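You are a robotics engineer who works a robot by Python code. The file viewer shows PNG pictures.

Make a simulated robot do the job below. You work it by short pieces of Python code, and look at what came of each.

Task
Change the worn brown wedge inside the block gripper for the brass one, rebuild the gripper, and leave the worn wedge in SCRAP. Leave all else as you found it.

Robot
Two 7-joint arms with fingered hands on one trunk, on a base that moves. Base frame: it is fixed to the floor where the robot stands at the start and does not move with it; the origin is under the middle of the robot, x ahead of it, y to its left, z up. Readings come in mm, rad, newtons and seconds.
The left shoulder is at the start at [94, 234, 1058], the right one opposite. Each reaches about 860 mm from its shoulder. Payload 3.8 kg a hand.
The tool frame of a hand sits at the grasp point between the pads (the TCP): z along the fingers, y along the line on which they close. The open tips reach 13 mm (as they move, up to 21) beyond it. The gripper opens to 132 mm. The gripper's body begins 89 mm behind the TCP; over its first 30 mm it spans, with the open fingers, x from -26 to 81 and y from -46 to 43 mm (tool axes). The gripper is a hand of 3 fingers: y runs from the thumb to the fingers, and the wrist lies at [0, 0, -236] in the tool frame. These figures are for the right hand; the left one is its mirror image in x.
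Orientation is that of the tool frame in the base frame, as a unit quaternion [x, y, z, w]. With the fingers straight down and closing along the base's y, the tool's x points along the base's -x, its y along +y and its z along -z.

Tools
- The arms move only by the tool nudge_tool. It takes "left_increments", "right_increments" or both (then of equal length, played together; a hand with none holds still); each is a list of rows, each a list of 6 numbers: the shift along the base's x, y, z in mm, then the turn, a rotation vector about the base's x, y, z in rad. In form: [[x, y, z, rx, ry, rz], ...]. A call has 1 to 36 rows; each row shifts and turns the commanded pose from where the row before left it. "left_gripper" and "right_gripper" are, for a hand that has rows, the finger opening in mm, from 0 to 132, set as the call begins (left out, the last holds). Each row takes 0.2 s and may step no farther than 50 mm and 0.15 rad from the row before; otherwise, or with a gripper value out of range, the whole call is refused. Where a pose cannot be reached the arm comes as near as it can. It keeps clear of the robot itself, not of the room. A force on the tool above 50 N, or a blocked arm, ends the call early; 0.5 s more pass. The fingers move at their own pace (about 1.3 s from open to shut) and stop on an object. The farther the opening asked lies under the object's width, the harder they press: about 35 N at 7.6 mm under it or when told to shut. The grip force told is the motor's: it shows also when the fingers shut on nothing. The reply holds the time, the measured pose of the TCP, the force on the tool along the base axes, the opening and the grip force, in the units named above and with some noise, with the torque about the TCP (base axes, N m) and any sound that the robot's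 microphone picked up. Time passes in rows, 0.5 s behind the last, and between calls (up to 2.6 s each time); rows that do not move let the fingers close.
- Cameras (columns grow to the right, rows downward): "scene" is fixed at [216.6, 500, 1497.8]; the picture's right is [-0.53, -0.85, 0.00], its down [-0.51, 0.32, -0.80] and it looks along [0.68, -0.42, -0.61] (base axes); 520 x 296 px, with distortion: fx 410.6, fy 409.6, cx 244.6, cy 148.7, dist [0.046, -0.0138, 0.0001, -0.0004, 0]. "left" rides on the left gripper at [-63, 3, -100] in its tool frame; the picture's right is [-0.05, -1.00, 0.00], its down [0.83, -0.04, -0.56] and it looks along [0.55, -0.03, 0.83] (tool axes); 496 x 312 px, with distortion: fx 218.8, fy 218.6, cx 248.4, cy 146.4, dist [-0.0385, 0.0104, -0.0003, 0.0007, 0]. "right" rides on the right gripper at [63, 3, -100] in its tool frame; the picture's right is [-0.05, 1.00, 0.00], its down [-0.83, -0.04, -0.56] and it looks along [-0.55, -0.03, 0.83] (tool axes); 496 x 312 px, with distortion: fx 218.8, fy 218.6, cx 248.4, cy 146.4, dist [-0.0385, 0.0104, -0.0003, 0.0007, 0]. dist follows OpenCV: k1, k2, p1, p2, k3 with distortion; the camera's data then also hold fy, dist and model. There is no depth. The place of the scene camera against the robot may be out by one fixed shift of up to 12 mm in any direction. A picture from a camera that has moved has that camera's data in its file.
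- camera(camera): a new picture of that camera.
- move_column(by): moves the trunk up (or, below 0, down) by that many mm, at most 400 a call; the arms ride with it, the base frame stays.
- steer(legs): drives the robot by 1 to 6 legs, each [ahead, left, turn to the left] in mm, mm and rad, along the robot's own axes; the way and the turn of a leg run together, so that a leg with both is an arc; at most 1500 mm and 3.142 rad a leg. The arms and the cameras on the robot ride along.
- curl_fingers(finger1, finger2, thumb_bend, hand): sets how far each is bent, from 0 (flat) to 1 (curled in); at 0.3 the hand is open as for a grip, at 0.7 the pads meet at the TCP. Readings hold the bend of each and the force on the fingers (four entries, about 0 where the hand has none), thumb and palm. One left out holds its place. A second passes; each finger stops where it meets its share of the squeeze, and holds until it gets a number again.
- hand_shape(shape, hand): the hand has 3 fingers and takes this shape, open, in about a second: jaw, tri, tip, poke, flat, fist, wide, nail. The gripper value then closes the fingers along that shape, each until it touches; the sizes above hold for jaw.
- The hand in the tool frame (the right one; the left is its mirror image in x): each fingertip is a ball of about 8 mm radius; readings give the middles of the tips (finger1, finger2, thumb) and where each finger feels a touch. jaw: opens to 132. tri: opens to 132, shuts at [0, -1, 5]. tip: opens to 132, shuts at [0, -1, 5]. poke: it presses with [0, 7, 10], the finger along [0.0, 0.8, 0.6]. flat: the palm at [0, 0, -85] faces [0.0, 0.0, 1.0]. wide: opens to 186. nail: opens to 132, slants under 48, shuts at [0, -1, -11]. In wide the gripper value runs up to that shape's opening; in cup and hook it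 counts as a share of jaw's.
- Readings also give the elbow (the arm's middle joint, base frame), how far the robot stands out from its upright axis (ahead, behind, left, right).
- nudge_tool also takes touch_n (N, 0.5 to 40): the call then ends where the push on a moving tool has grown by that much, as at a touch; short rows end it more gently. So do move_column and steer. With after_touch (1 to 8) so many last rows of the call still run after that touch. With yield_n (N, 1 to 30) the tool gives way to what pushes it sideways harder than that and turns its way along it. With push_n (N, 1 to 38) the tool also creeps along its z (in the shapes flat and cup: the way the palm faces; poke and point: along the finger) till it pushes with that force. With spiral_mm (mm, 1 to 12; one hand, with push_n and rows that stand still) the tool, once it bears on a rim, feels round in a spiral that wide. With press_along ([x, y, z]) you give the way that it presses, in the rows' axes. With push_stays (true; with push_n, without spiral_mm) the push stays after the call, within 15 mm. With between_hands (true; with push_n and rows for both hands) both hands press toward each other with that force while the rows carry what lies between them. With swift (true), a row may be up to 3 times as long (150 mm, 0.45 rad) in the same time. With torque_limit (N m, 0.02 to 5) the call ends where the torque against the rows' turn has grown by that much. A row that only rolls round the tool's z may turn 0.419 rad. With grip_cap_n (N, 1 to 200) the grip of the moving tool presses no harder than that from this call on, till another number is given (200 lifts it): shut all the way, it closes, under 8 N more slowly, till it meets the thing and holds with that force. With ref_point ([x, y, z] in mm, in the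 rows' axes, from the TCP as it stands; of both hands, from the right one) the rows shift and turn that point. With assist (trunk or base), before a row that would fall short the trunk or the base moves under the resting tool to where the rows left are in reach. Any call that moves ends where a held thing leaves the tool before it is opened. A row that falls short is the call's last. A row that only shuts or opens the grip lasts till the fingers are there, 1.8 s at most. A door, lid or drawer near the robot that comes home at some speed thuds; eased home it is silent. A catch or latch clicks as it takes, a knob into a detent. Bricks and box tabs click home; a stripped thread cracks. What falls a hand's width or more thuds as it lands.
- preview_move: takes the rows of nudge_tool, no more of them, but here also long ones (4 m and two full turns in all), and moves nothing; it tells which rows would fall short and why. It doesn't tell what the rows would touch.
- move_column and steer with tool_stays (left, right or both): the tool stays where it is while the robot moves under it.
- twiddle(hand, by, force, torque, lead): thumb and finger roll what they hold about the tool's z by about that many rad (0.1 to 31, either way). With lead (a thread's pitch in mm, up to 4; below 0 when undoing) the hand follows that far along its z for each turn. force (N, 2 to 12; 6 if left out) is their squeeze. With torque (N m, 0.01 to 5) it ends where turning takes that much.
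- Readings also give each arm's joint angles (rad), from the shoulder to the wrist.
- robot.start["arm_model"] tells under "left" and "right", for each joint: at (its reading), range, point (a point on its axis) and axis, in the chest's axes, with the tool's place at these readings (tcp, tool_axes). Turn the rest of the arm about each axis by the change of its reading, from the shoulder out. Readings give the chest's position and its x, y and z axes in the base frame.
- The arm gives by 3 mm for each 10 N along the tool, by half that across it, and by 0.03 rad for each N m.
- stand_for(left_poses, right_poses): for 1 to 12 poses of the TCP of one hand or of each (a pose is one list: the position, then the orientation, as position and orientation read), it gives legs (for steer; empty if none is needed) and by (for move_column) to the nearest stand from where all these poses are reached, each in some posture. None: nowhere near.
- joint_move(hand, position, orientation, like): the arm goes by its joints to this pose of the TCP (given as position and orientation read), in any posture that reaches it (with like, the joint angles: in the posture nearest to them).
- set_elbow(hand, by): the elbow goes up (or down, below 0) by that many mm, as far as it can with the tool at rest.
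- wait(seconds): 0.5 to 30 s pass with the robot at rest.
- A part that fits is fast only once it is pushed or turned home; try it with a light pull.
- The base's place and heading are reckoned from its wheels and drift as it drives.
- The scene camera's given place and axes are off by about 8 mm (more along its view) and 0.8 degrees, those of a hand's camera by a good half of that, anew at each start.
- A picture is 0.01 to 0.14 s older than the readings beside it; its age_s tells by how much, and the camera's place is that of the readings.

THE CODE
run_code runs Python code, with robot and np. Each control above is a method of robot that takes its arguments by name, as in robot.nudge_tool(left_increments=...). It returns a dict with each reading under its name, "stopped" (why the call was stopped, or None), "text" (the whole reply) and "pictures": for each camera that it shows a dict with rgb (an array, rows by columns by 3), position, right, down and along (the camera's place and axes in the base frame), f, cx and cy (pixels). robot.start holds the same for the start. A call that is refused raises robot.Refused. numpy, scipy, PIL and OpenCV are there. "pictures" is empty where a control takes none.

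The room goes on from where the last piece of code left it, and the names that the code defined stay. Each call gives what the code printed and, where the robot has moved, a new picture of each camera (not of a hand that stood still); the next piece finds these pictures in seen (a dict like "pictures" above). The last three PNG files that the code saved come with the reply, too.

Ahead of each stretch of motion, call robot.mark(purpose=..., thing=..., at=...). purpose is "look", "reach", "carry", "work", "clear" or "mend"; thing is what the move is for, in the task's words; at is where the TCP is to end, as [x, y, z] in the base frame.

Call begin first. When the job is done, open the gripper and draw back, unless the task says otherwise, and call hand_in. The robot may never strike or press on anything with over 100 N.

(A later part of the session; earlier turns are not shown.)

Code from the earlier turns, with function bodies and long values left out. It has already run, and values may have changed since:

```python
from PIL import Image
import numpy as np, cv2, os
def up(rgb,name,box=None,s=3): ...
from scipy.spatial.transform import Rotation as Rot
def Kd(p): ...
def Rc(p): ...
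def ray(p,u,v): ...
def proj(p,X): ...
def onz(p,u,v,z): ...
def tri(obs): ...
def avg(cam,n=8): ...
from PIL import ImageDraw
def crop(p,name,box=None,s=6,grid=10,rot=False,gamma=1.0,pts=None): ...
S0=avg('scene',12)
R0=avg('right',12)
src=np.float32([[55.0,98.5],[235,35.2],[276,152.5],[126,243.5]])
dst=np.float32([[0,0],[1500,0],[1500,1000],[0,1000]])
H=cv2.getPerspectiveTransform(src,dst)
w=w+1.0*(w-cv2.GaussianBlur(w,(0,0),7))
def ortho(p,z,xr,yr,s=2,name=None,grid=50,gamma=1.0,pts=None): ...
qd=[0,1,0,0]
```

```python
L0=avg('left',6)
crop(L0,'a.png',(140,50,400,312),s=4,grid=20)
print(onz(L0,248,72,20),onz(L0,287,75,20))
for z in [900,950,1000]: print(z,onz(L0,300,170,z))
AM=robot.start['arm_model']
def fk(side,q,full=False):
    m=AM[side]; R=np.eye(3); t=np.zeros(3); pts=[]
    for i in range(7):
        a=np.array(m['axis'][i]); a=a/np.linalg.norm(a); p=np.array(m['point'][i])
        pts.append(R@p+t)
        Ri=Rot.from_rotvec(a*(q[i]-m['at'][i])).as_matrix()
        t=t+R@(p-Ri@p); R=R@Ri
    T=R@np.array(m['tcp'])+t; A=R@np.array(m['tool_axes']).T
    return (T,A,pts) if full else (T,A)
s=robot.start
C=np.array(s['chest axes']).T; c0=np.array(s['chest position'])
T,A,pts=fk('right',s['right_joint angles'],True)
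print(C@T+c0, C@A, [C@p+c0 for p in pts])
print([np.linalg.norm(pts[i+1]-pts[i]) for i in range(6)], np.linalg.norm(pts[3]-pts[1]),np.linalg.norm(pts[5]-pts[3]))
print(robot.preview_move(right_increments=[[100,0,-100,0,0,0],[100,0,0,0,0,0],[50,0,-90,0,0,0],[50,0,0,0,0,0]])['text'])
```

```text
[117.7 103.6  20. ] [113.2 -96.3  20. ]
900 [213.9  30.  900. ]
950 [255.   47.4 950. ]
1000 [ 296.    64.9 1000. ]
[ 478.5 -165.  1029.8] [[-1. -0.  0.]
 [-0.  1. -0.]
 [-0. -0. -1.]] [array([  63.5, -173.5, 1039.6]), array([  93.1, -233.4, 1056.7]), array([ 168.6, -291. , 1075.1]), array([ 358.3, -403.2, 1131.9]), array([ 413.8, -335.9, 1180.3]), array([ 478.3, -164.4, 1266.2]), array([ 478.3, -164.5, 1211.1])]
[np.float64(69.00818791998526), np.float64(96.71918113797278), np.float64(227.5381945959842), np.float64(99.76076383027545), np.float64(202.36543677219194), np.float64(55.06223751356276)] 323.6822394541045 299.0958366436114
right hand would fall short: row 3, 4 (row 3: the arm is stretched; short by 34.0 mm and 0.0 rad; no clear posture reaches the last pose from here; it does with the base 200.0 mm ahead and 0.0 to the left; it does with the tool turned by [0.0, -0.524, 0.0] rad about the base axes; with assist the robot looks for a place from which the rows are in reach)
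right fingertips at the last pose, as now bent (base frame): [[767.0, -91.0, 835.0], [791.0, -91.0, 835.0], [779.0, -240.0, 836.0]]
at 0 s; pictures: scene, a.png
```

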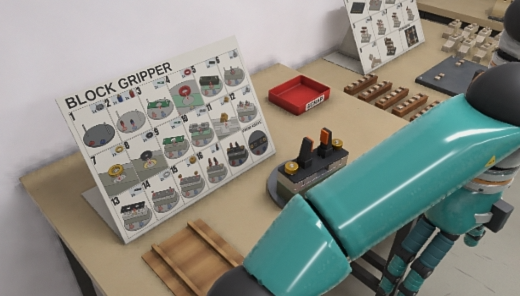

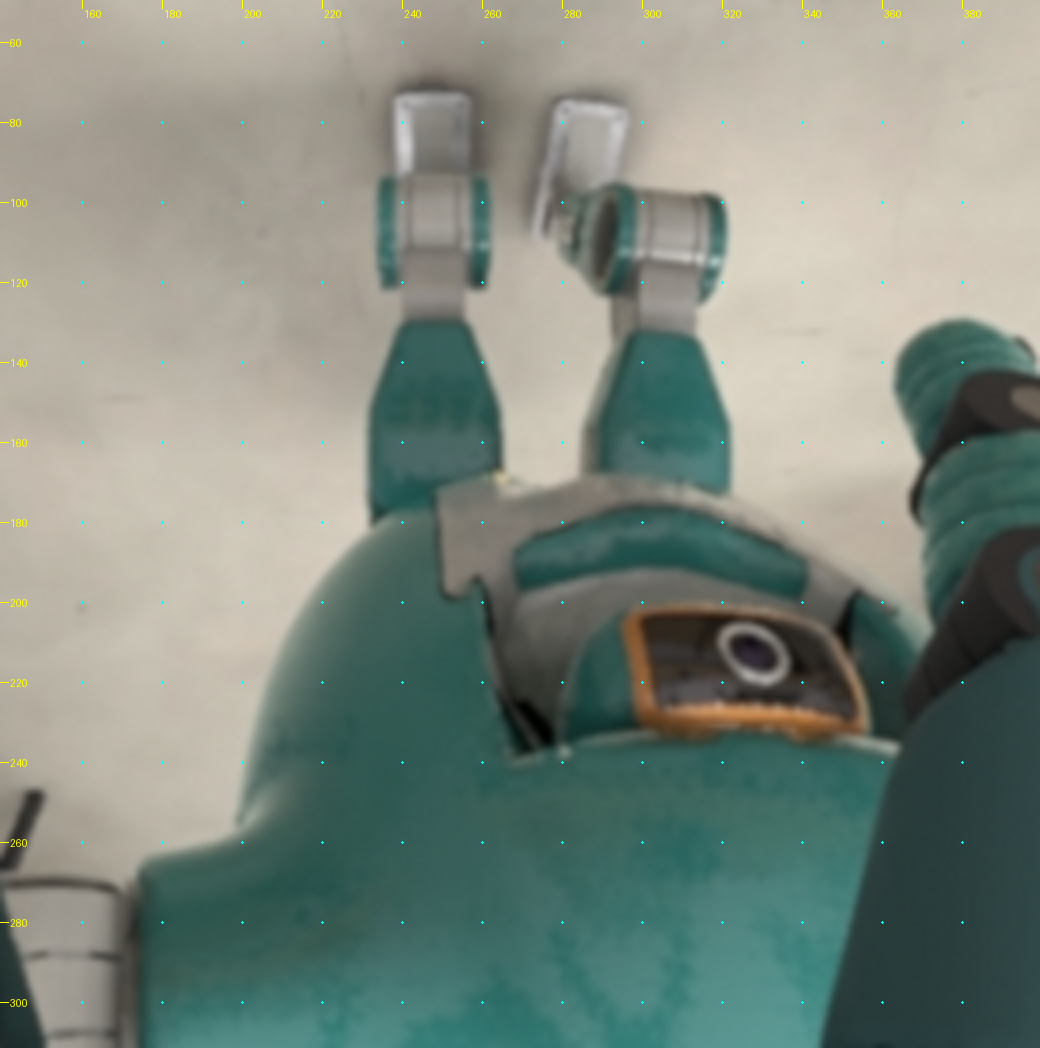

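```python
from scipy.optimize import least_squares
def Rz(a): return Rot.from_rotvec([0,0,a]).as_matrix()
D0=np.diag([-1.,1,-1])
def ori(yaw,tilt=None):
    M=Rz(yaw)@D0
    if tilt is not None: M=Rot.from_rotvec(tilt).as_matrix()@M
    return M
def quat(M): return list(Rot.from_matrix(M).as_quat())
def ik(side,T,A,q0,C=C,c0=c0):
    rg=np.array(AM[side]['range']); Tc=C.T@(np.array(T)-c0); Ac=C.T@A
    def f(q):
        t,a=fk(side,q); return np.r_[(t-Tc),200*Rot.from_matrix(a@Ac.T).as_rotvec(),0.05*(q-q0)]
    r=least_squares(f,np.clip(q0,rg[:,0]+1e-3,rg[:,1]-1e-3),bounds=(rg[:,0],rg[:,1]))
    return r.x,np.linalg.norm(r.fun[:6])
qR=np.array(s['right_joint angles']); qL=np.array(s['left_joint angles'])
np.set_printoptions(precision=2)
bx,by=295,-107
tg={'dev':(717,-107,915),'devhi':(717,-107,1020),'nutR':(717,-170,930),'nutL':(717,-45,930),'brass':(970,-171,845),'scrap':(960,-377,880),'peg1':(603,-251,850),'peg3':(603,-385,850),'peg5':(603,-510,850),'free':(750,-300,850),'rails':(729,200,855)}
for n,p in tg.items():
    T=np.array([p[0]-bx,p[1]-by,p[2]])
    for yaw in [np.pi/2,0,-np.pi/2]:
        q,e=ik('right',T,ori(yaw),qR)
        print('R',n,round(yaw,2),round(e,1),q)
for n in ['dev','devhi','rails']:
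    p=tg[n];T=np.array([p[0]-bx,p[1]-by,p[2]])
    for yaw in [np.pi/2,0,-np.pi/2,-np.pi]:
        q,e=ik('left',T,ori(yaw),qL)
        print('L',n,round(yaw,2),round(e,1),q)
```

```text
R dev 1.57 0.0 [ 2.01  0.69 -1.    1.88  1.68 -1.84 -1.5 ]
R dev 0 0.0 [ 2.04  0.71 -1.06  1.88  1.7  -1.8   0.06]
R dev -1.57 0.0 [ 2.11  0.75 -1.14  1.88  1.75 -1.72  1.62]
R devhi 1.57 0.0 [ 2.17  0.67 -0.88  1.72  1.83 -2.01 -1.52]
R devhi 0 0.0 [ 2.25  0.72 -0.99  1.73  1.89 -1.91  0.03]
R devhi -1.57 0.0 [ 2.37  0.79 -1.17  1.73  1.98 -1.78  1.54]
R nutR 1.57 0.0 [ 1.94  0.86 -0.91  1.99  1.73 -1.89 -1.56]
R nutR 0 0.0 [ 2.01  0.9  -1.    1.99  1.77 -1.82  0.  ]
R nutR -1.57 0.0 [ 2.1   0.95 -1.12  2.    1.82 -1.72  1.55]
R nutL 1.57 0.0 [ 2.1   0.52 -1.04  1.69  1.67 -1.84 -1.49]
R nutL 0 0.0 [ 2.14  0.54 -1.08  1.69  1.7  -1.8   0.08]
R nutL -1.57 0.0 [ 2.2   0.57 -1.16  1.7   1.75 -1.73  1.63]
R brass 1.57 0.0 [ 2.07  0.48 -1.23  0.65  1.52 -1.63 -2.52]
R brass 0 0.0 [ 2.07  0.47 -1.22  0.65  1.51 -1.64 -0.95]
R brass -1.57 0.0 [ 2.06  0.47 -1.2   0.65  1.49 -1.64  0.62]
R scrap 1.57 0.0 [ 1.96  0.96 -1.14  0.97  1.54 -1.71 -2.7 ]
R scrap 0 0.0 [ 1.95  0.96 -1.13  0.97  1.53 -1.72 -1.13]
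R scrap -1.57 0.0 [ 1.95  0.96 -1.12  0.97  1.52 -1.72  0.44]
R peg1 1.57 5.4 [ 1.47  0.95 -0.63  2.51  1.68 -2.01 -1.33]
R peg1 0 5.3 [ 1.47  0.95 -0.63  2.51  1.68 -2.01  0.25]
R peg1 -1.57 5.3 [ 1.47  0.95 -0.63  2.51  1.68 -2.01  1.82]
R peg3 1.57 8.6 [ 0.85  1.37  0.    2.51  1.74 -1.93 -1.89]
R peg3 0 8.6 [ 0.85  1.37  0.    2.51  1.74 -1.93 -0.32]
R peg3 -1.57 8.5 [ 0.85  1.37  0.    2.51  1.74 -1.93  1.25]
R peg5 1.57 0.0 [ 1.93  2.24 -1.53  2.42  1.77 -1.34 -2.55]
R peg5 0 0.0 [ 1.89  2.24 -1.49  2.42  1.78 -1.32 -0.98]
R peg5 -1.57 0.0 [ 1.83  2.24 -1.44  2.42  1.79 -1.31  0.58]
R free 1.57 0.0 [ 1.7   1.25 -0.97  2.07  1.62 -1.69 -1.92]
R free 0 0.0 [ 1.72  1.26 -0.99  2.07  1.63 -1.67 -0.35]
R free -1.57 0.0 [ 1.74  1.27 -1.03  2.07  1.64 -1.65  1.22]
R rails 1.57 10.4 [ 2.45 -0.4  -1.58  0.2   2.   -1.53 -2.04]
R rails 0 10.5 [ 2.45 -0.4  -1.58  0.2   2.   -1.53 -0.47]
R rails -1.57 10.5 [ 2.45 -0.4  -1.58  0.2   2.   -1.53  1.1 ]
L dev 1.57 0.0 [ 2.08  0.73 -1.1   1.88 -1.41  1.75  1.63]
L dev 0 0.0 [ 2.03  0.7  -1.03  1.87 -1.45  1.81  0.07]
L dev -1.57 0.0 [ 2.    0.68 -0.99  1.87 -1.47  1.85 -1.5 ]
L dev -3.14 0.0 [ 2.65  0.79 -1.82  1.88 -1.03  1.21  3.  ]
L devhi 1.57 0.0 [ 2.32  0.76 -1.1   1.73 -1.2   1.83  1.57]
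L devhi 0 0.0 [ 2.22  0.7  -0.94  1.72 -1.28  1.95  0.04]
L devhi -1.57 0.0 [ 2.17  0.67 -0.88  1.72 -1.32  2.01 -1.52]
L devhi -3.14 0.0 [ 2.61  0.84 -1.49  1.73 -1.    1.57  3.  ]
L rails 1.57 0.0 [ 1.63  1.64 -1.01  2.13 -1.41  1.53  0.92]
L rails 0 0.0 [ 1.59  1.64 -0.96  2.13 -1.42  1.54 -0.65]
L rails -1.57 0.0 [ 1.55  1.63 -0.91  2.13 -1.42  1.56 -2.22]
L rails -3.14 0.0 [ 1.67  1.65 -1.06  2.13 -1.41  1.52  2.48]
at 0 s; pictures: none, as the robot has not moved
```

```python
from scipy.spatial.transform import Slerp
ST=dict(robot.start); LOG=[]
def upd(r):
    global ST
    ST.update({k:v for k,v in r.items() if k not in('pictures',)}); LOG.append(r); return r
def pose(side='right'):
    return np.array(ST[side+'_position'],float), Rot.from_quat(ST[side+'_orientation']).as_matrix()
def brief(r,side='right'):
    P=np.array(r[side+'_position']);M=Rot.from_quat(r[side+'_orientation']).as_matrix()
    rv=Rot.from_matrix(M@D0.T).as_euler('zyx')
    print('t',r['time_s'],'stop',r['stopped'],'pos',P,'yaw,ry,rx',np.round(rv,3).tolist(),'F',r[side+'_wrist_force'],'Tq',r[side+'_wrist_torque'],'w',r[side+'_gripper_width'],'gf',r[side+'_gripper_force'],'ff',r[side+'_finger forces'])
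    known=('time_s','left_','right_','trunk travel','robot x','stands out','chest ')
    for l in r['text'].split('\n'):
        if l.strip() and not l.startswith(known): print('   >>',l)
def path_rows(P0,M0,wps,v=35,w=0.13,blend=25,ease=True):
    # wps: list of (pos, M or None); smooth path with rounded corners
    Ps=[np.array(P0,float)];Ms=[M0]
    for p,m in wps:
        Ps.append(np.array(p,float)); Ms.append(Ms[-1] if m is None else m)
    cost=[max(np.linalg.norm(Ps[i+1]-Ps[i])/v,Rot.from_matrix(Ms[i+1]@Ms[i].T).magnitude()/w,1e-3) for i in range(len(Ps)-1)]
    cs=np.r_[0,np.cumsum(cost)]; Ps=np.array(Ps); sl=Slerp(cs,Rot.from_matrix(np.array(Ms)))
    def pos(t):
        p=np.array([np.interp(t,cs,Ps[:,k]) for k in range(3)])
        for i in range(1,len(cs)-1):
            va=(Ps[i]-Ps[i-1])/cost[i-1]; vb=(Ps[i+1]-Ps[i])/cost[i]
            h=min(blend/v,cost[i-1]/2,cost[i]/2)
            if h>0 and abs(t-cs[i])<h: p=p+(vb-va)*(h-abs(t-cs[i]))**2/(4*h)
        return p
    T=cs[-1]
    n=int(np.ceil(T+(1.5 if ease else 0))); n=max(n,1)
    wt=np.ones(n)
    if ease and n>=3: wt[0]=0.5; wt[-1]=0.35
    if ease and n>=5: wt[-2]=0.75
    ts=np.r_[0,np.cumsum(wt)]/wt.sum()*T; ts=np.clip(ts,0,T)
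    pp=np.array([pos(t) for t in ts]); rr=sl(ts)
    return [list(map(float,np.r_[pp[i+1]-pp[i],(rr[i+1]*rr[i].inv()).as_rotvec()])) for i in range(n)]
def go(wps,side='right',v=35,w=0.13,blend=25,grip=None,hold=0,prev=False,quiet=False,**kw):
    P0,M0=pose(side); rows=path_rows(P0,M0,wps,v,w,blend)+[[0.]*6]*hold
    if prev:
        print(len(rows),robot.preview_move(**{side+'_increments':rows})['text']); return
    a={side+'_increments':rows}; a.update(kw)
    if grip is not None: a[side+'_gripper']=grip
    r=upd(robot.nudge_tool(**a))
    if not quiet: brief(r,side)
    return r
go([([470,-165,1065],ori(np.pi/2))],prev=True)
robot.mark(purpose='reach',thing='block gripper finger',at=[765,-50,1065])
r=go([([470,-165,1065],ori(np.pi/2))])
print(r['text'])
R1=avg('right',4)
```

```text
14 every row is in reach
right fingertips at the last pose, as now bent (base frame): [[396.0, -177.0, 1060.0], [396.0, -153.0, 1060.0], [545.0, -165.0, 1062.0]]
t 3.2 stop None pos [ 470.7 -164.5 1065.7] yaw,ry,rx [1.574, -0.001, -0.001] F [0.5, -0.4, 0.2] Tq [0.0, 0.04, 0.02] w 132.0 gf 0.1 ff [0.1, 0.0, 0.1, 0.1, 0.0, 0.0]
   >> right joints allow a turn about the tool's z of: [5.236, -1.047]
time_s: 3.2
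left_position: [353.8, 115.2, 1048.6]
left_orientation: [0.001, 1.0, -0.001, 0.0]
left_wrist_force: [-0.3, 0.1, 0.4]
left_wrist_torque: [-0.02, -0.06, 0.02]
left_gripper_width: 131.9
left_gripper_force: 0.0
left_shape: jaw
left_bend: [0.3, 0.3, 0.3]
left_finger forces: [0.1, 0.1, 0.0, 0.0, 0.0, 0.1]
left_fingertips: [[-11.7, 73.4, 5.1], [12.0, 74.5, 5.1], [0.0, -74.4, 4.4]]
left_joint angles: [2.152, 1.03, -0.742, 2.082, -1.011, 2.009, 0.157]
left_elbow: [371.8, 377.2, 1145.8]
right_position: [470.7, -164.5, 1065.7]
right_orientation: [0.708, -0.706, 0.001, 0.0]
right_wrist_force: [0.5, -0.4, 0.2]
right_wrist_torque: [0.0, 0.04, 0.02]
right_gripper_width: 132.0
right_gripper_force: 0.1
right_shape: jaw
right_bend: [0.3, 0.3, 0.3]
right_finger forces: [0.1, 0.0, 0.1, 0.1, 0.0, 0.0]
right_fingertips: [[11.8, 73.6, 5.4], [-11.8, 73.1, 4.0], [-0.4, -75.0, 4.0]]
right_joint angles: [2.409, 1.204, -1.248, 1.712, 2.042, -1.878, -2.007]
right_elbow: [327.4, -406.5, 1199.1]
right joints allow a turn about the tool's z of: [5.236, -1.047]
trunk travel left (down, up): [-350.0, 132.0]
robot x, y, heading: [1.8, -2.8, -0.003]
stands out: [556.0, 280.0, 451.0, 475.0]
chest position: [46.5, 0.8, 1049.8]
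chest axes: [[0.8747, 0.0, -0.4847], [0.0, 1.0, 0.0], [0.4847, 0.0, 0.8747]]
at 3 s; pictures: scene, right
```

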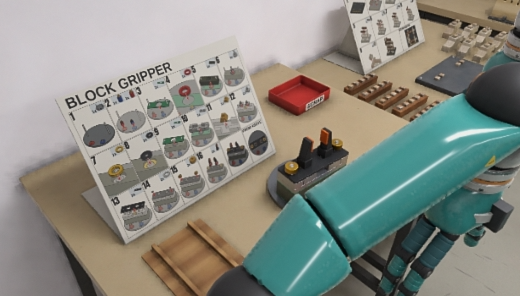

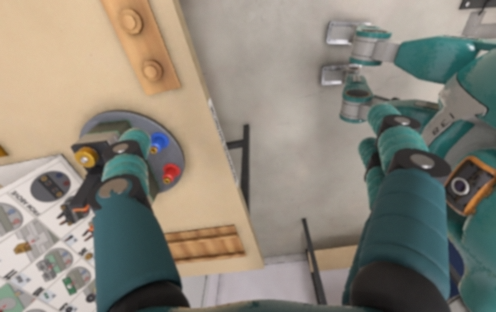

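```python
crop(R1,'a.png',(0,0,270,312),s=4.5,grid=20,rot=True)
crop(R1,'b.png',(300,0,496,312),s=4,grid=20,rot=True)
```

```text
at 3 s; pictures: a.png, b.png
```

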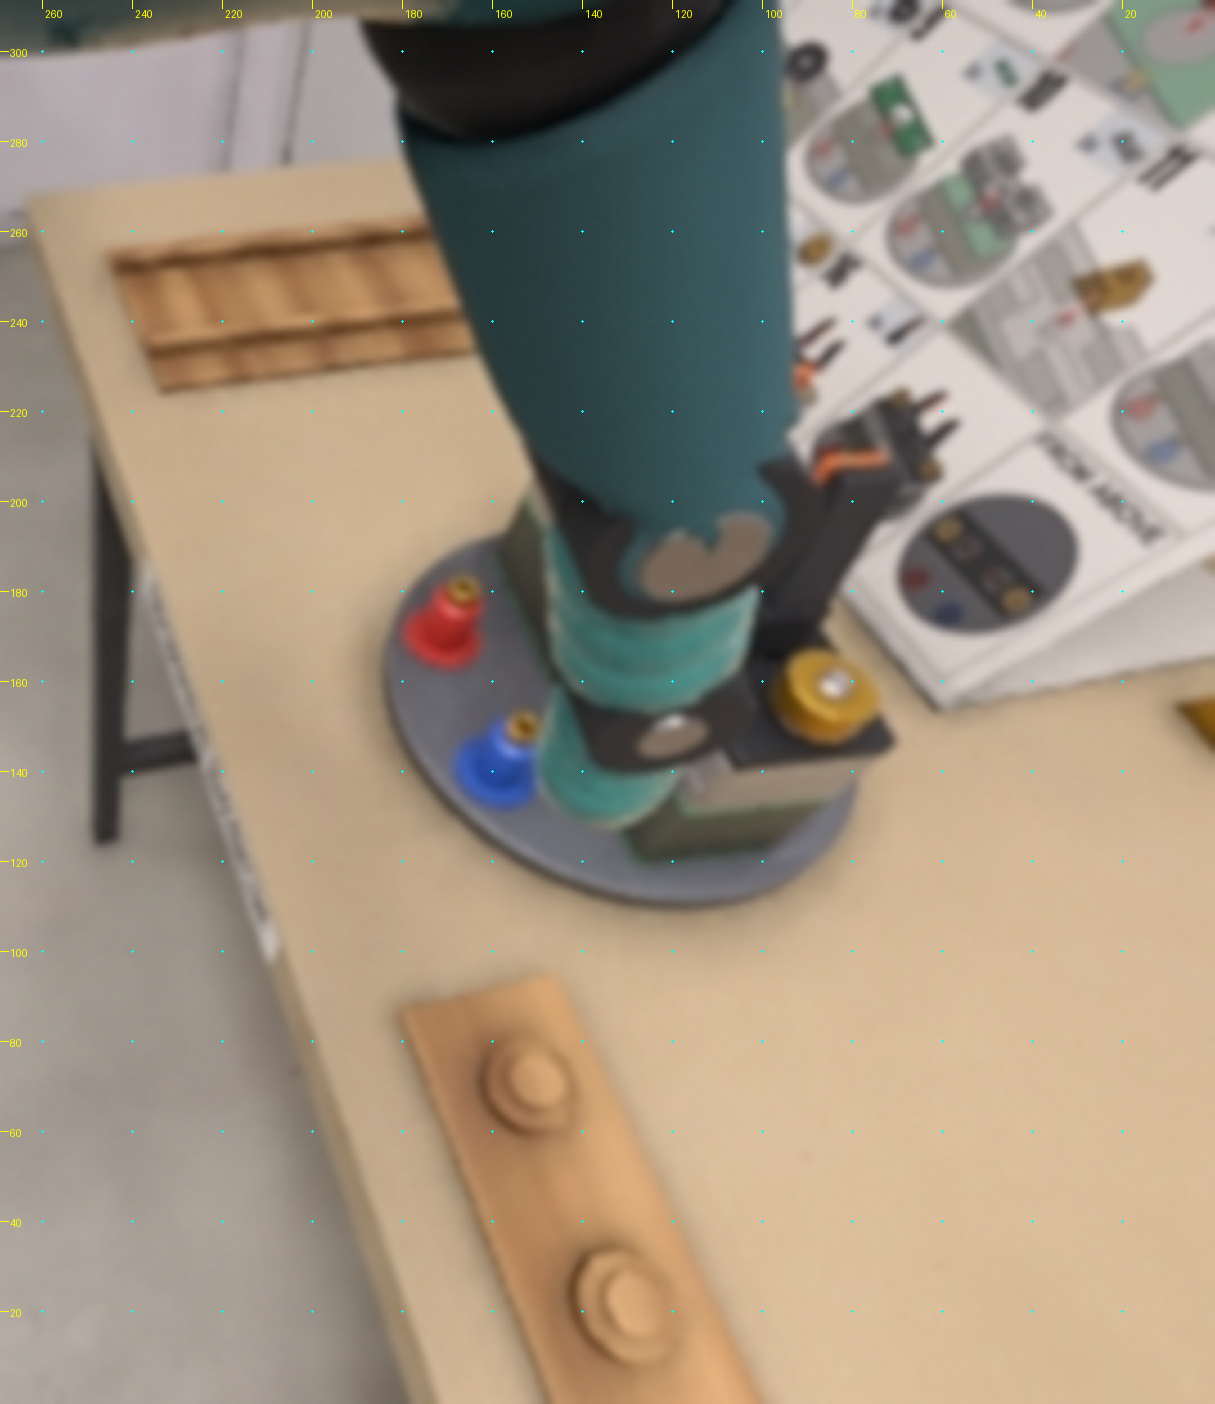

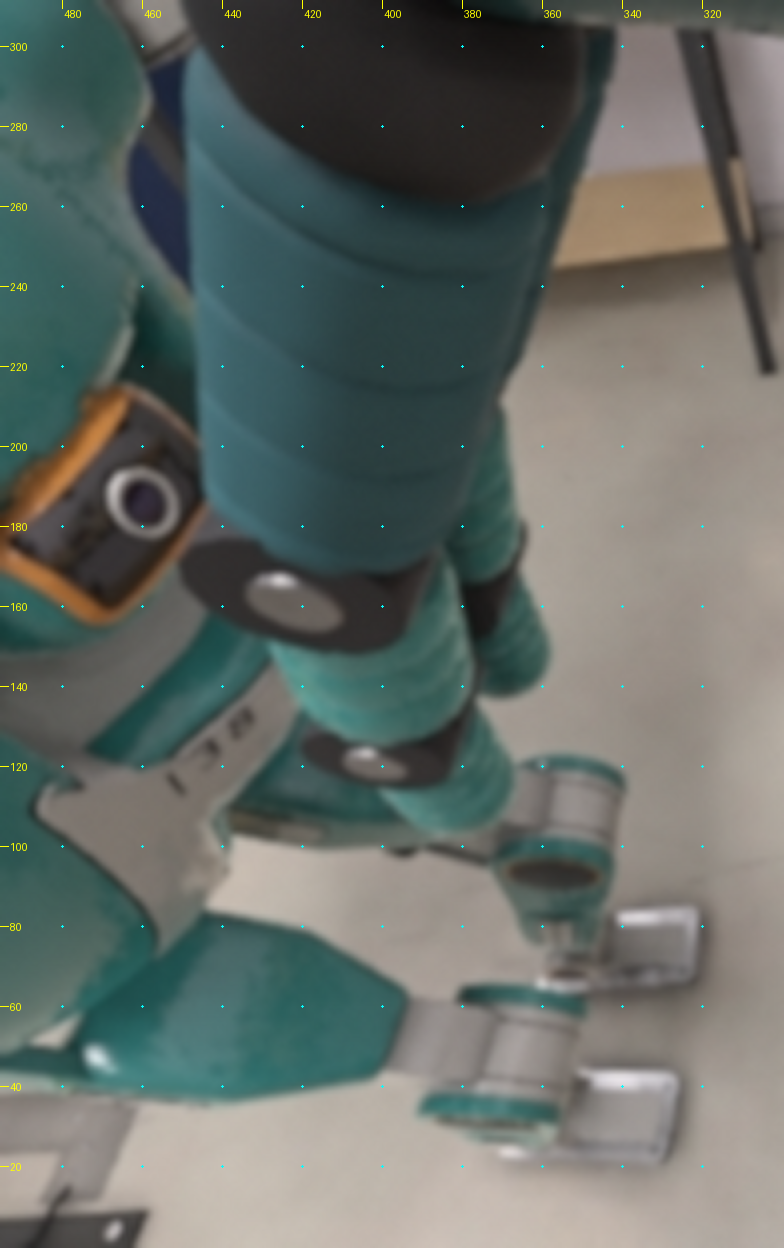

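```python
for n,a,b in [('stud R',(84,159.5),(324,235)),('blue top',(153,150),(337.7,173.7)),('peg1',(150,71.5),(260,156)),('peg2',(128.5,22),(221,162)),('strip fl',(180.5,86.5),(278,131.5)),('strip bl',(146,95),(283,162)),('cover br',(70,146.5),(311.5,234.5))]:
    print(n,tri([(R1,*a),(R0,*b)]))
print('chestcam',tri([(R1,460,186),(L0,328,212.5)]))
print('knee',tri([(R1,353,50),(L0,306,97)]))
for z in [820,830,840]: print(z,onz(R1,263,267,z),onz(R1,204,95,z),onz(R1,172,2,z), onz(R0,315,263,z+9))
```

```text
stud R (array([686.33, -73.83, 951.69]), [1.4219105738459208, 1.4219105738460953])
blue top (array([623.69, -48.72, 898.47]), [1.3645737711163504, 1.3645737711162396])
peg1 (array([ 607.1 , -156.33,  870.93]), [1.937624437429382, 1.937624437429294])
peg2 (array([ 617.91, -215.5 ,  867.62]), [1.8843649531108644, 1.8843649531106488])
strip fl (array([ 575.29, -129.15,  856.5 ]), [1.9694673756454362, 1.9694673756453658])
strip bl (array([ 627.34, -120.77,  861.47]), [2.0995479963842727, 2.0995479963842065])
cover br (array([714.1 , -82.58, 932.25]), [0.7963145414894499, 0.7963145414895434])
chestcam (array([185.21,  -3.98, 951.21]), [1.8067162472877156, 1.806716247287783])
knee (array([157.52, -90.58, 447.84]), [1.8319733135266503, 1.8319733135265353])
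820 [458.76 450.46 820.  ] [ 550.28 -103.    820.  ] [ 573.01 -234.67  820.  ] [997.89 -15.77 829.  ]
830 [459.09 430.83 830.  ] [ 547.97 -106.64  830.  ] [ 570.04 -234.51  830.  ] [978.63 -20.64 839.  ]
840 [459.43 411.19 840.  ] [ 545.66 -110.28  840.  ] [ 567.08 -234.34  840.  ] [959.38 -25.51 849.  ]
at 3 s; pictures: none, as the robot has not moved
```

```python
robot.mark(purpose='reach',thing='block gripper finger',at=[735,-70,1065])
r=upd(robot.steer(legs=[[245,0,0.155]]))
print(r['text'])
R2=avg('right',6); S2=avg('scene',4); L2=avg('left',3)
crop(R2,'a.png',(100,0,400,312),s=4.5,grid=20,rot=True)
```

```text
time_s: 5.1
left_position: [570.9, 185.8, 1048.8]
left_orientation: [-0.077, 0.997, 0.0, -0.001]
left_wrist_force: [-1.0, 0.4, 0.7]
left_wrist_torque: [-0.03, -0.03, 0.01]
left_gripper_width: 131.9
left_gripper_force: 0.0
left_shape: jaw
left_bend: [0.3, 0.3, 0.3]
left_finger forces: [0.0, 0.0, 0.0, 0.0, 0.0, 0.0]
left_fingertips: [[-11.7, 73.4, 5.1], [12.0, 74.5, 5.1], [0.0, -74.4, 4.4]]
left_joint angles: [2.152, 1.03, -0.742, 2.082, -1.011, 2.009, 0.157]
left_elbow: [548.6, 447.0, 1147.7]
right_position: [727.6, -72.6, 1065.6]
right_orientation: [0.759, -0.651, 0.001, -0.001]
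right_wrist_force: [0.5, 0.9, 0.3]
right_wrist_torque: [-0.04, -0.06, 0.0]
right_gripper_width: 132.0
right_gripper_force: 0.0
right_shape: jaw
right_bend: [0.3, 0.3, 0.3]
right_finger forces: [0.0, 0.0, 0.0, 0.0, 0.0, 0.0]
right_fingertips: [[11.8, 73.6, 5.4], [-11.8, 73.1, 4.0], [-0.4, -75.0, 4.0]]
right_joint angles: [2.409, 1.204, -1.248, 1.712, 2.042, -1.878, -2.005]
right_elbow: [628.0, -338.3, 1199.9]
trunk travel left (down, up): [-351.0, 131.0]
robot x, y, heading: [239.0, 15.9, 0.153]
stands out: [555.0, 280.0, 452.0, 474.0]
chest position: [282.7, 24.8, 1050.5]
chest axes: [[0.8649, 0.1333, -0.4839], [-0.1524, 0.9883, -0.0001], [0.4782, 0.0738, 0.8751]]
at 5 s; pictures: scene, right, left, a.png
```

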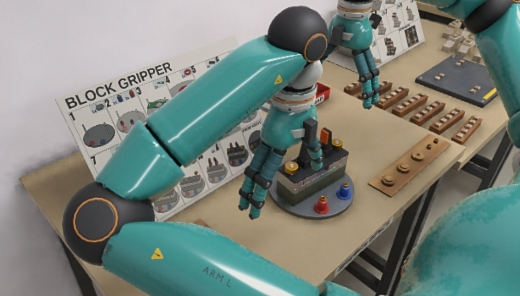

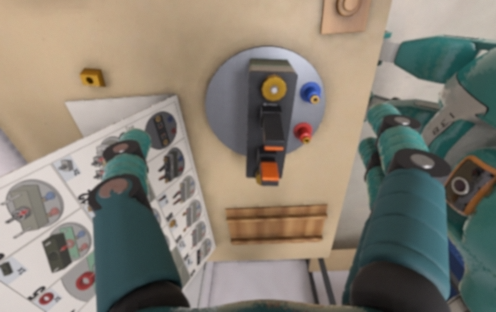

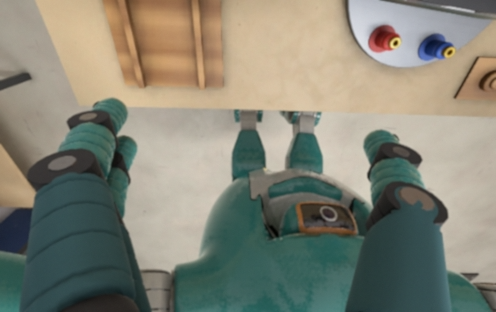

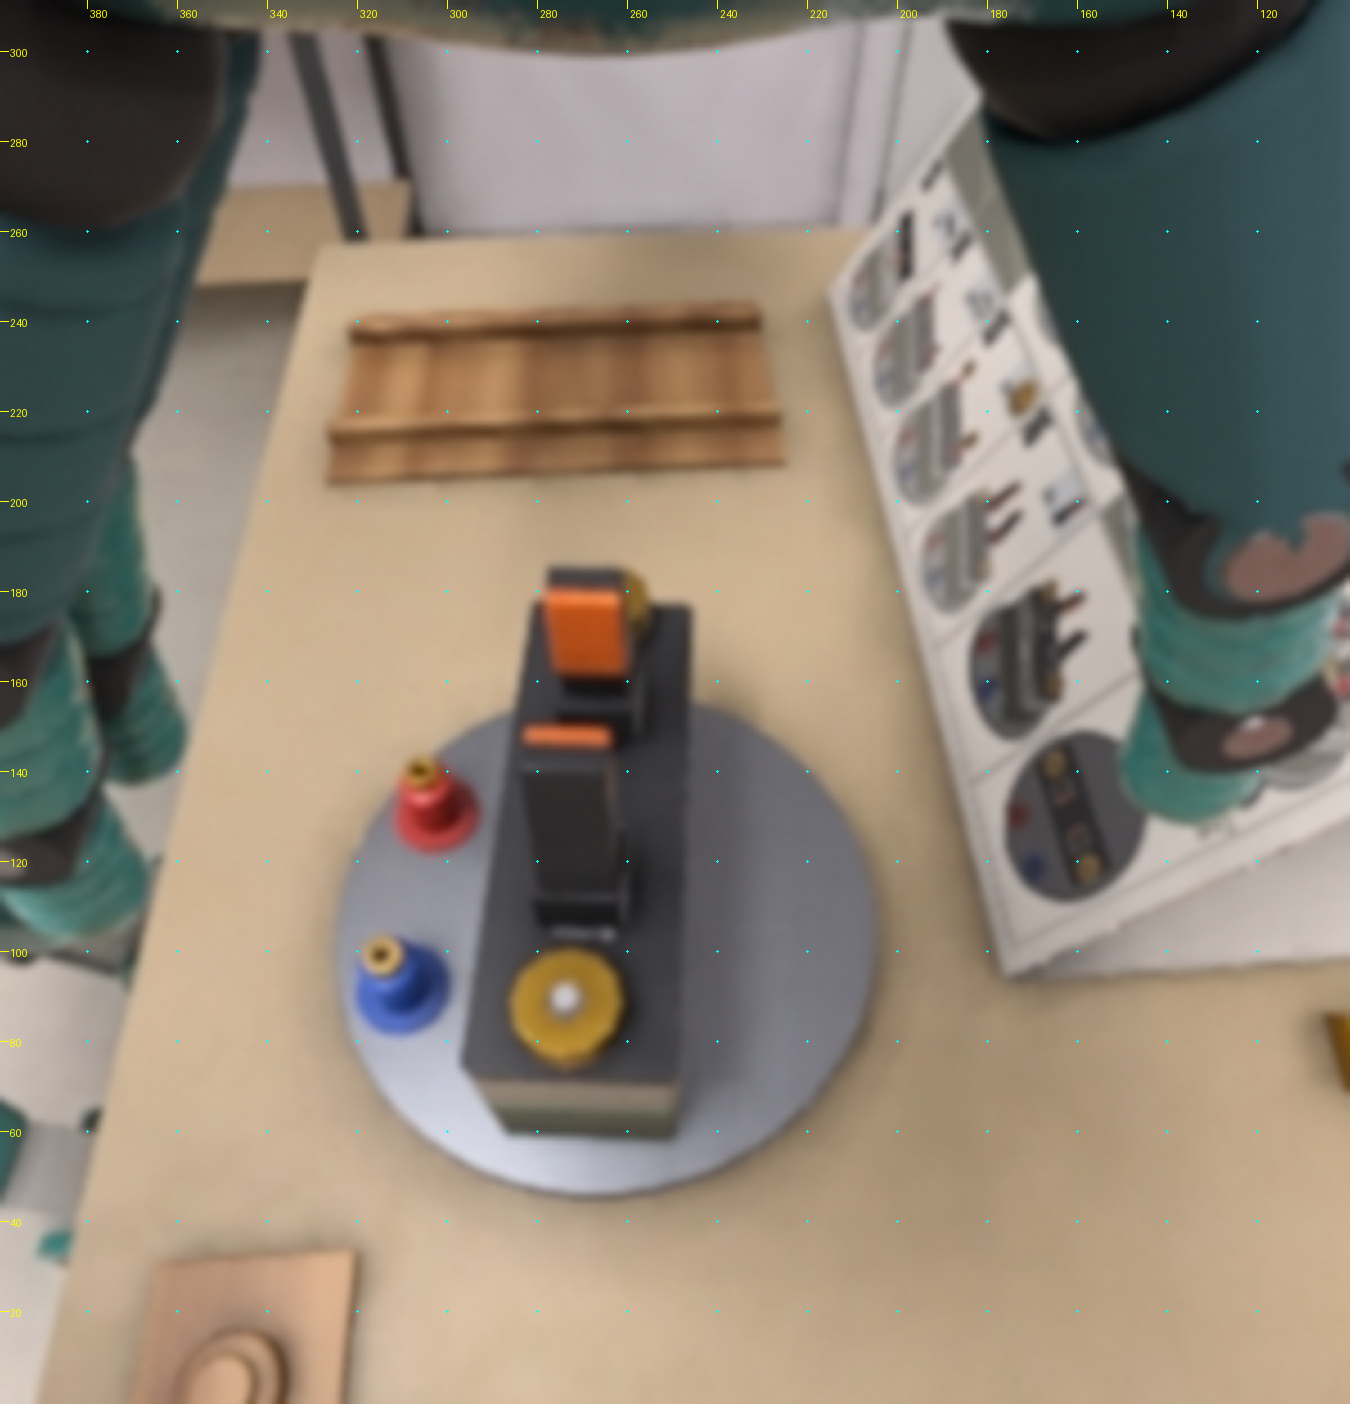

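```python
S2=avg('scene',12)
crop(S2,'a.png',(260,115,450,225),s=8,grid=10,gamma=0.75)
crop(R2,'b.png',(235,50,330,195),s=9,grid=10,gamma=0.6,rot=True)
crop(R2,'c.png',(50,50,190,150),s=8,grid=10,gamma=0.9,rot=True)
```

```text
at 5 s; pictures: a.png, b.png, c.png
```

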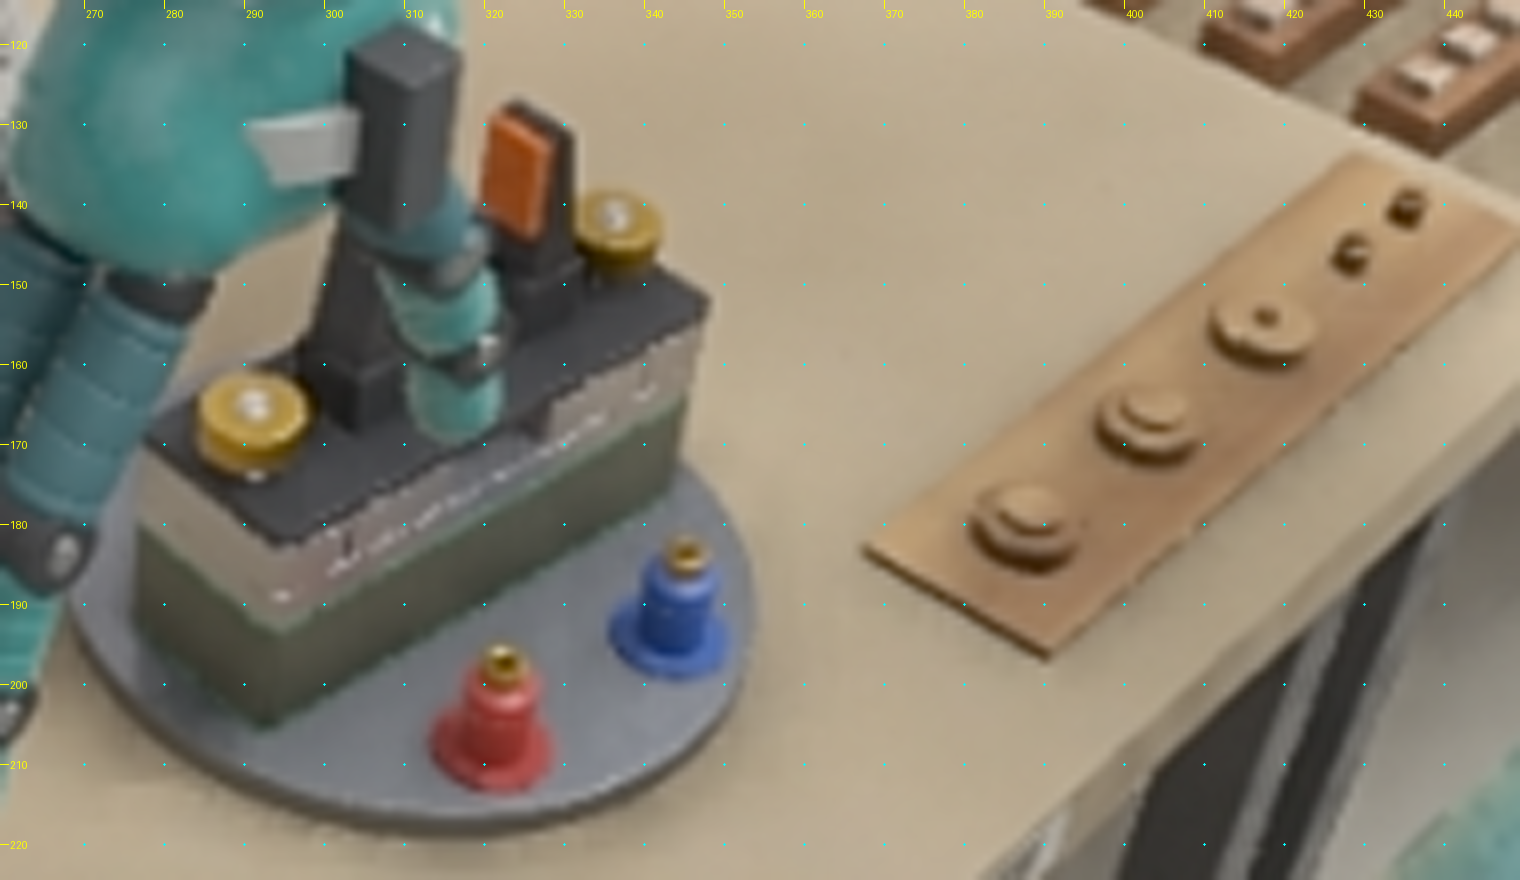

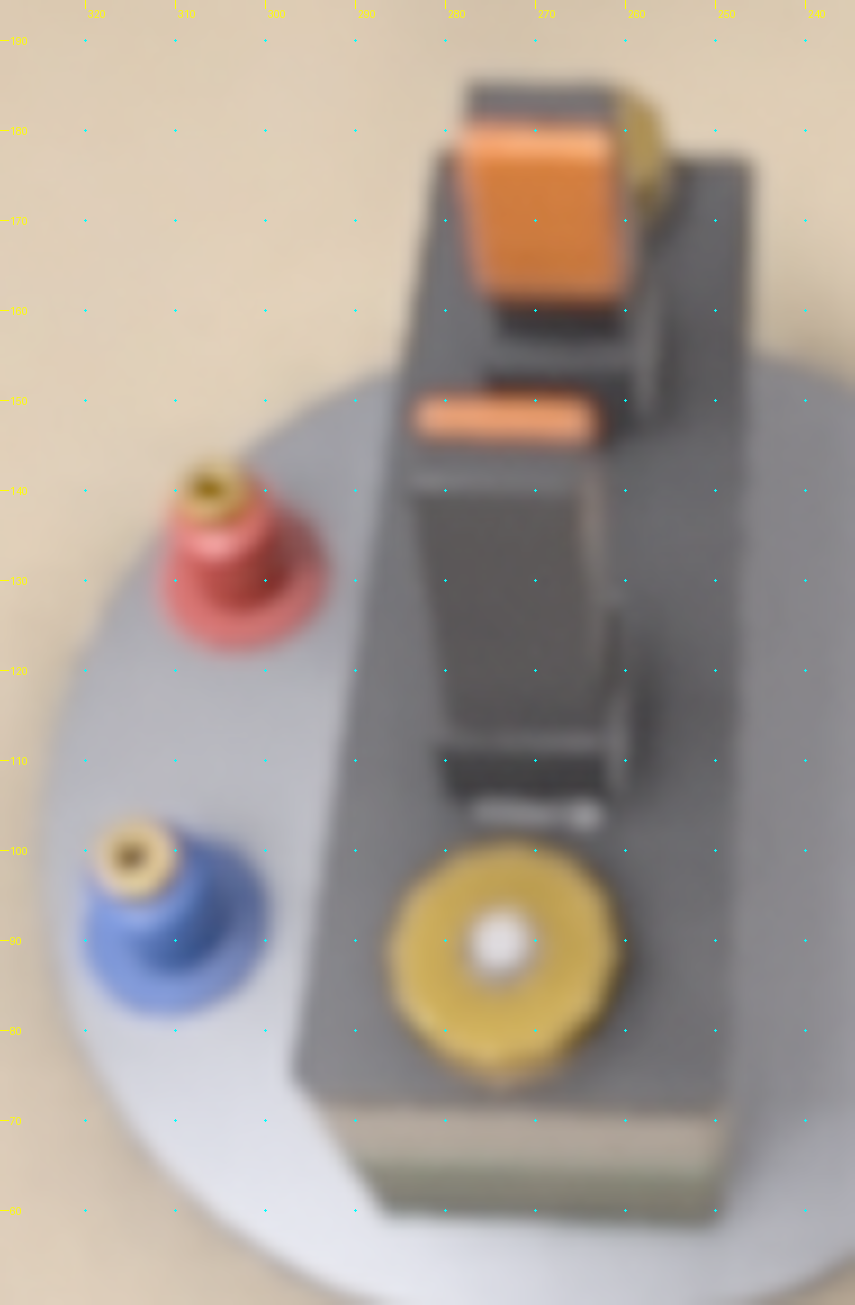

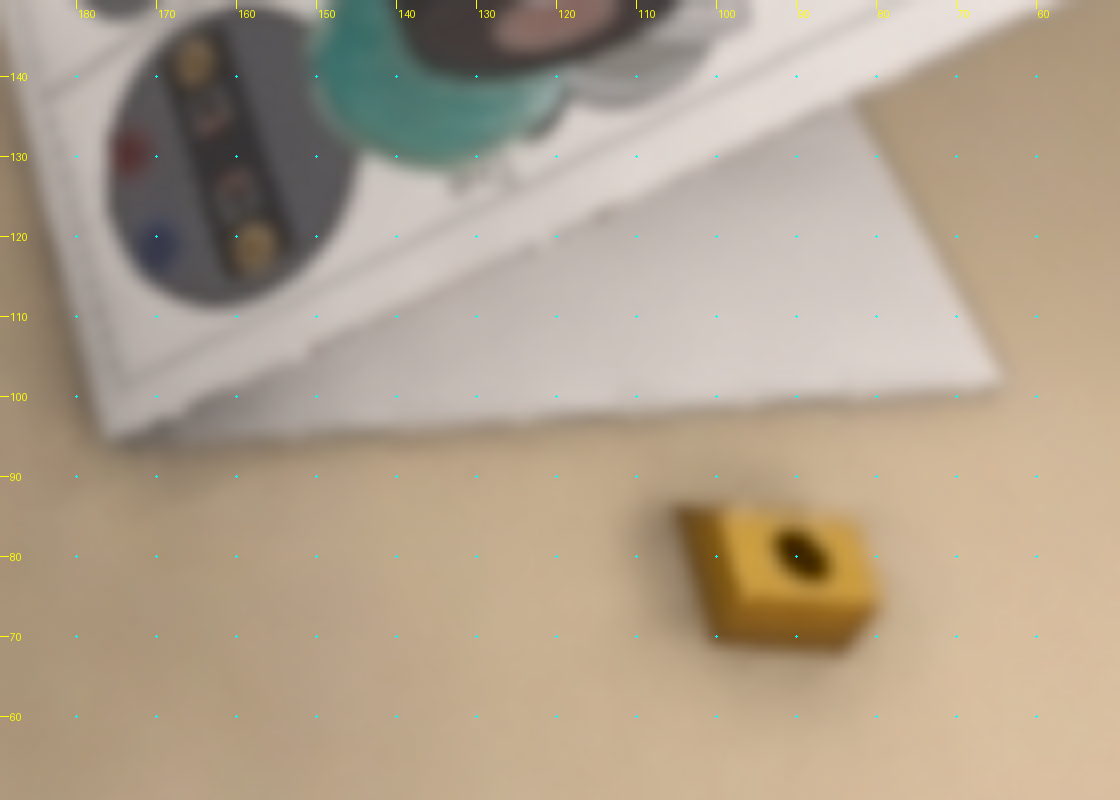

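```python
L2=avg('left',8)
crop(L2,'a.png',(340,0,496,160),s=7,grid=10,gamma=0.9)
def toolpt(p,side,Xt):
    P,M=pose(side); return P+M@np.array(Xt,float)
tips=[[12,74,5],[-12,74,5],[0,-75,4]]
def sphere_pts(p,c,r,n=24):
    o=np.array(p['position']); d=c-o; L=np.linalg.norm(d); d/=L
    a=np.cross(d,[0.3,0.5,0.8]); a/=np.linalg.norm(a); b=np.cross(d,a)
    t=np.linspace(0,2*np.pi,n,endpoint=False)
    return proj(p,c+r*(np.outer(np.cos(t),a)+np.outer(np.sin(t),b)))
pts=np.vstack([sphere_pts(R2,toolpt(R2,'right',t),8) for t in tips])
crop(R2,'b.png',(340,90,430,180),s=8,pts=pts)
crop(R2,'c.png',(95,110,185,200),s=8,pts=pts)
```

```text
at 5 s; pictures: a.png, b.png, c.png
```

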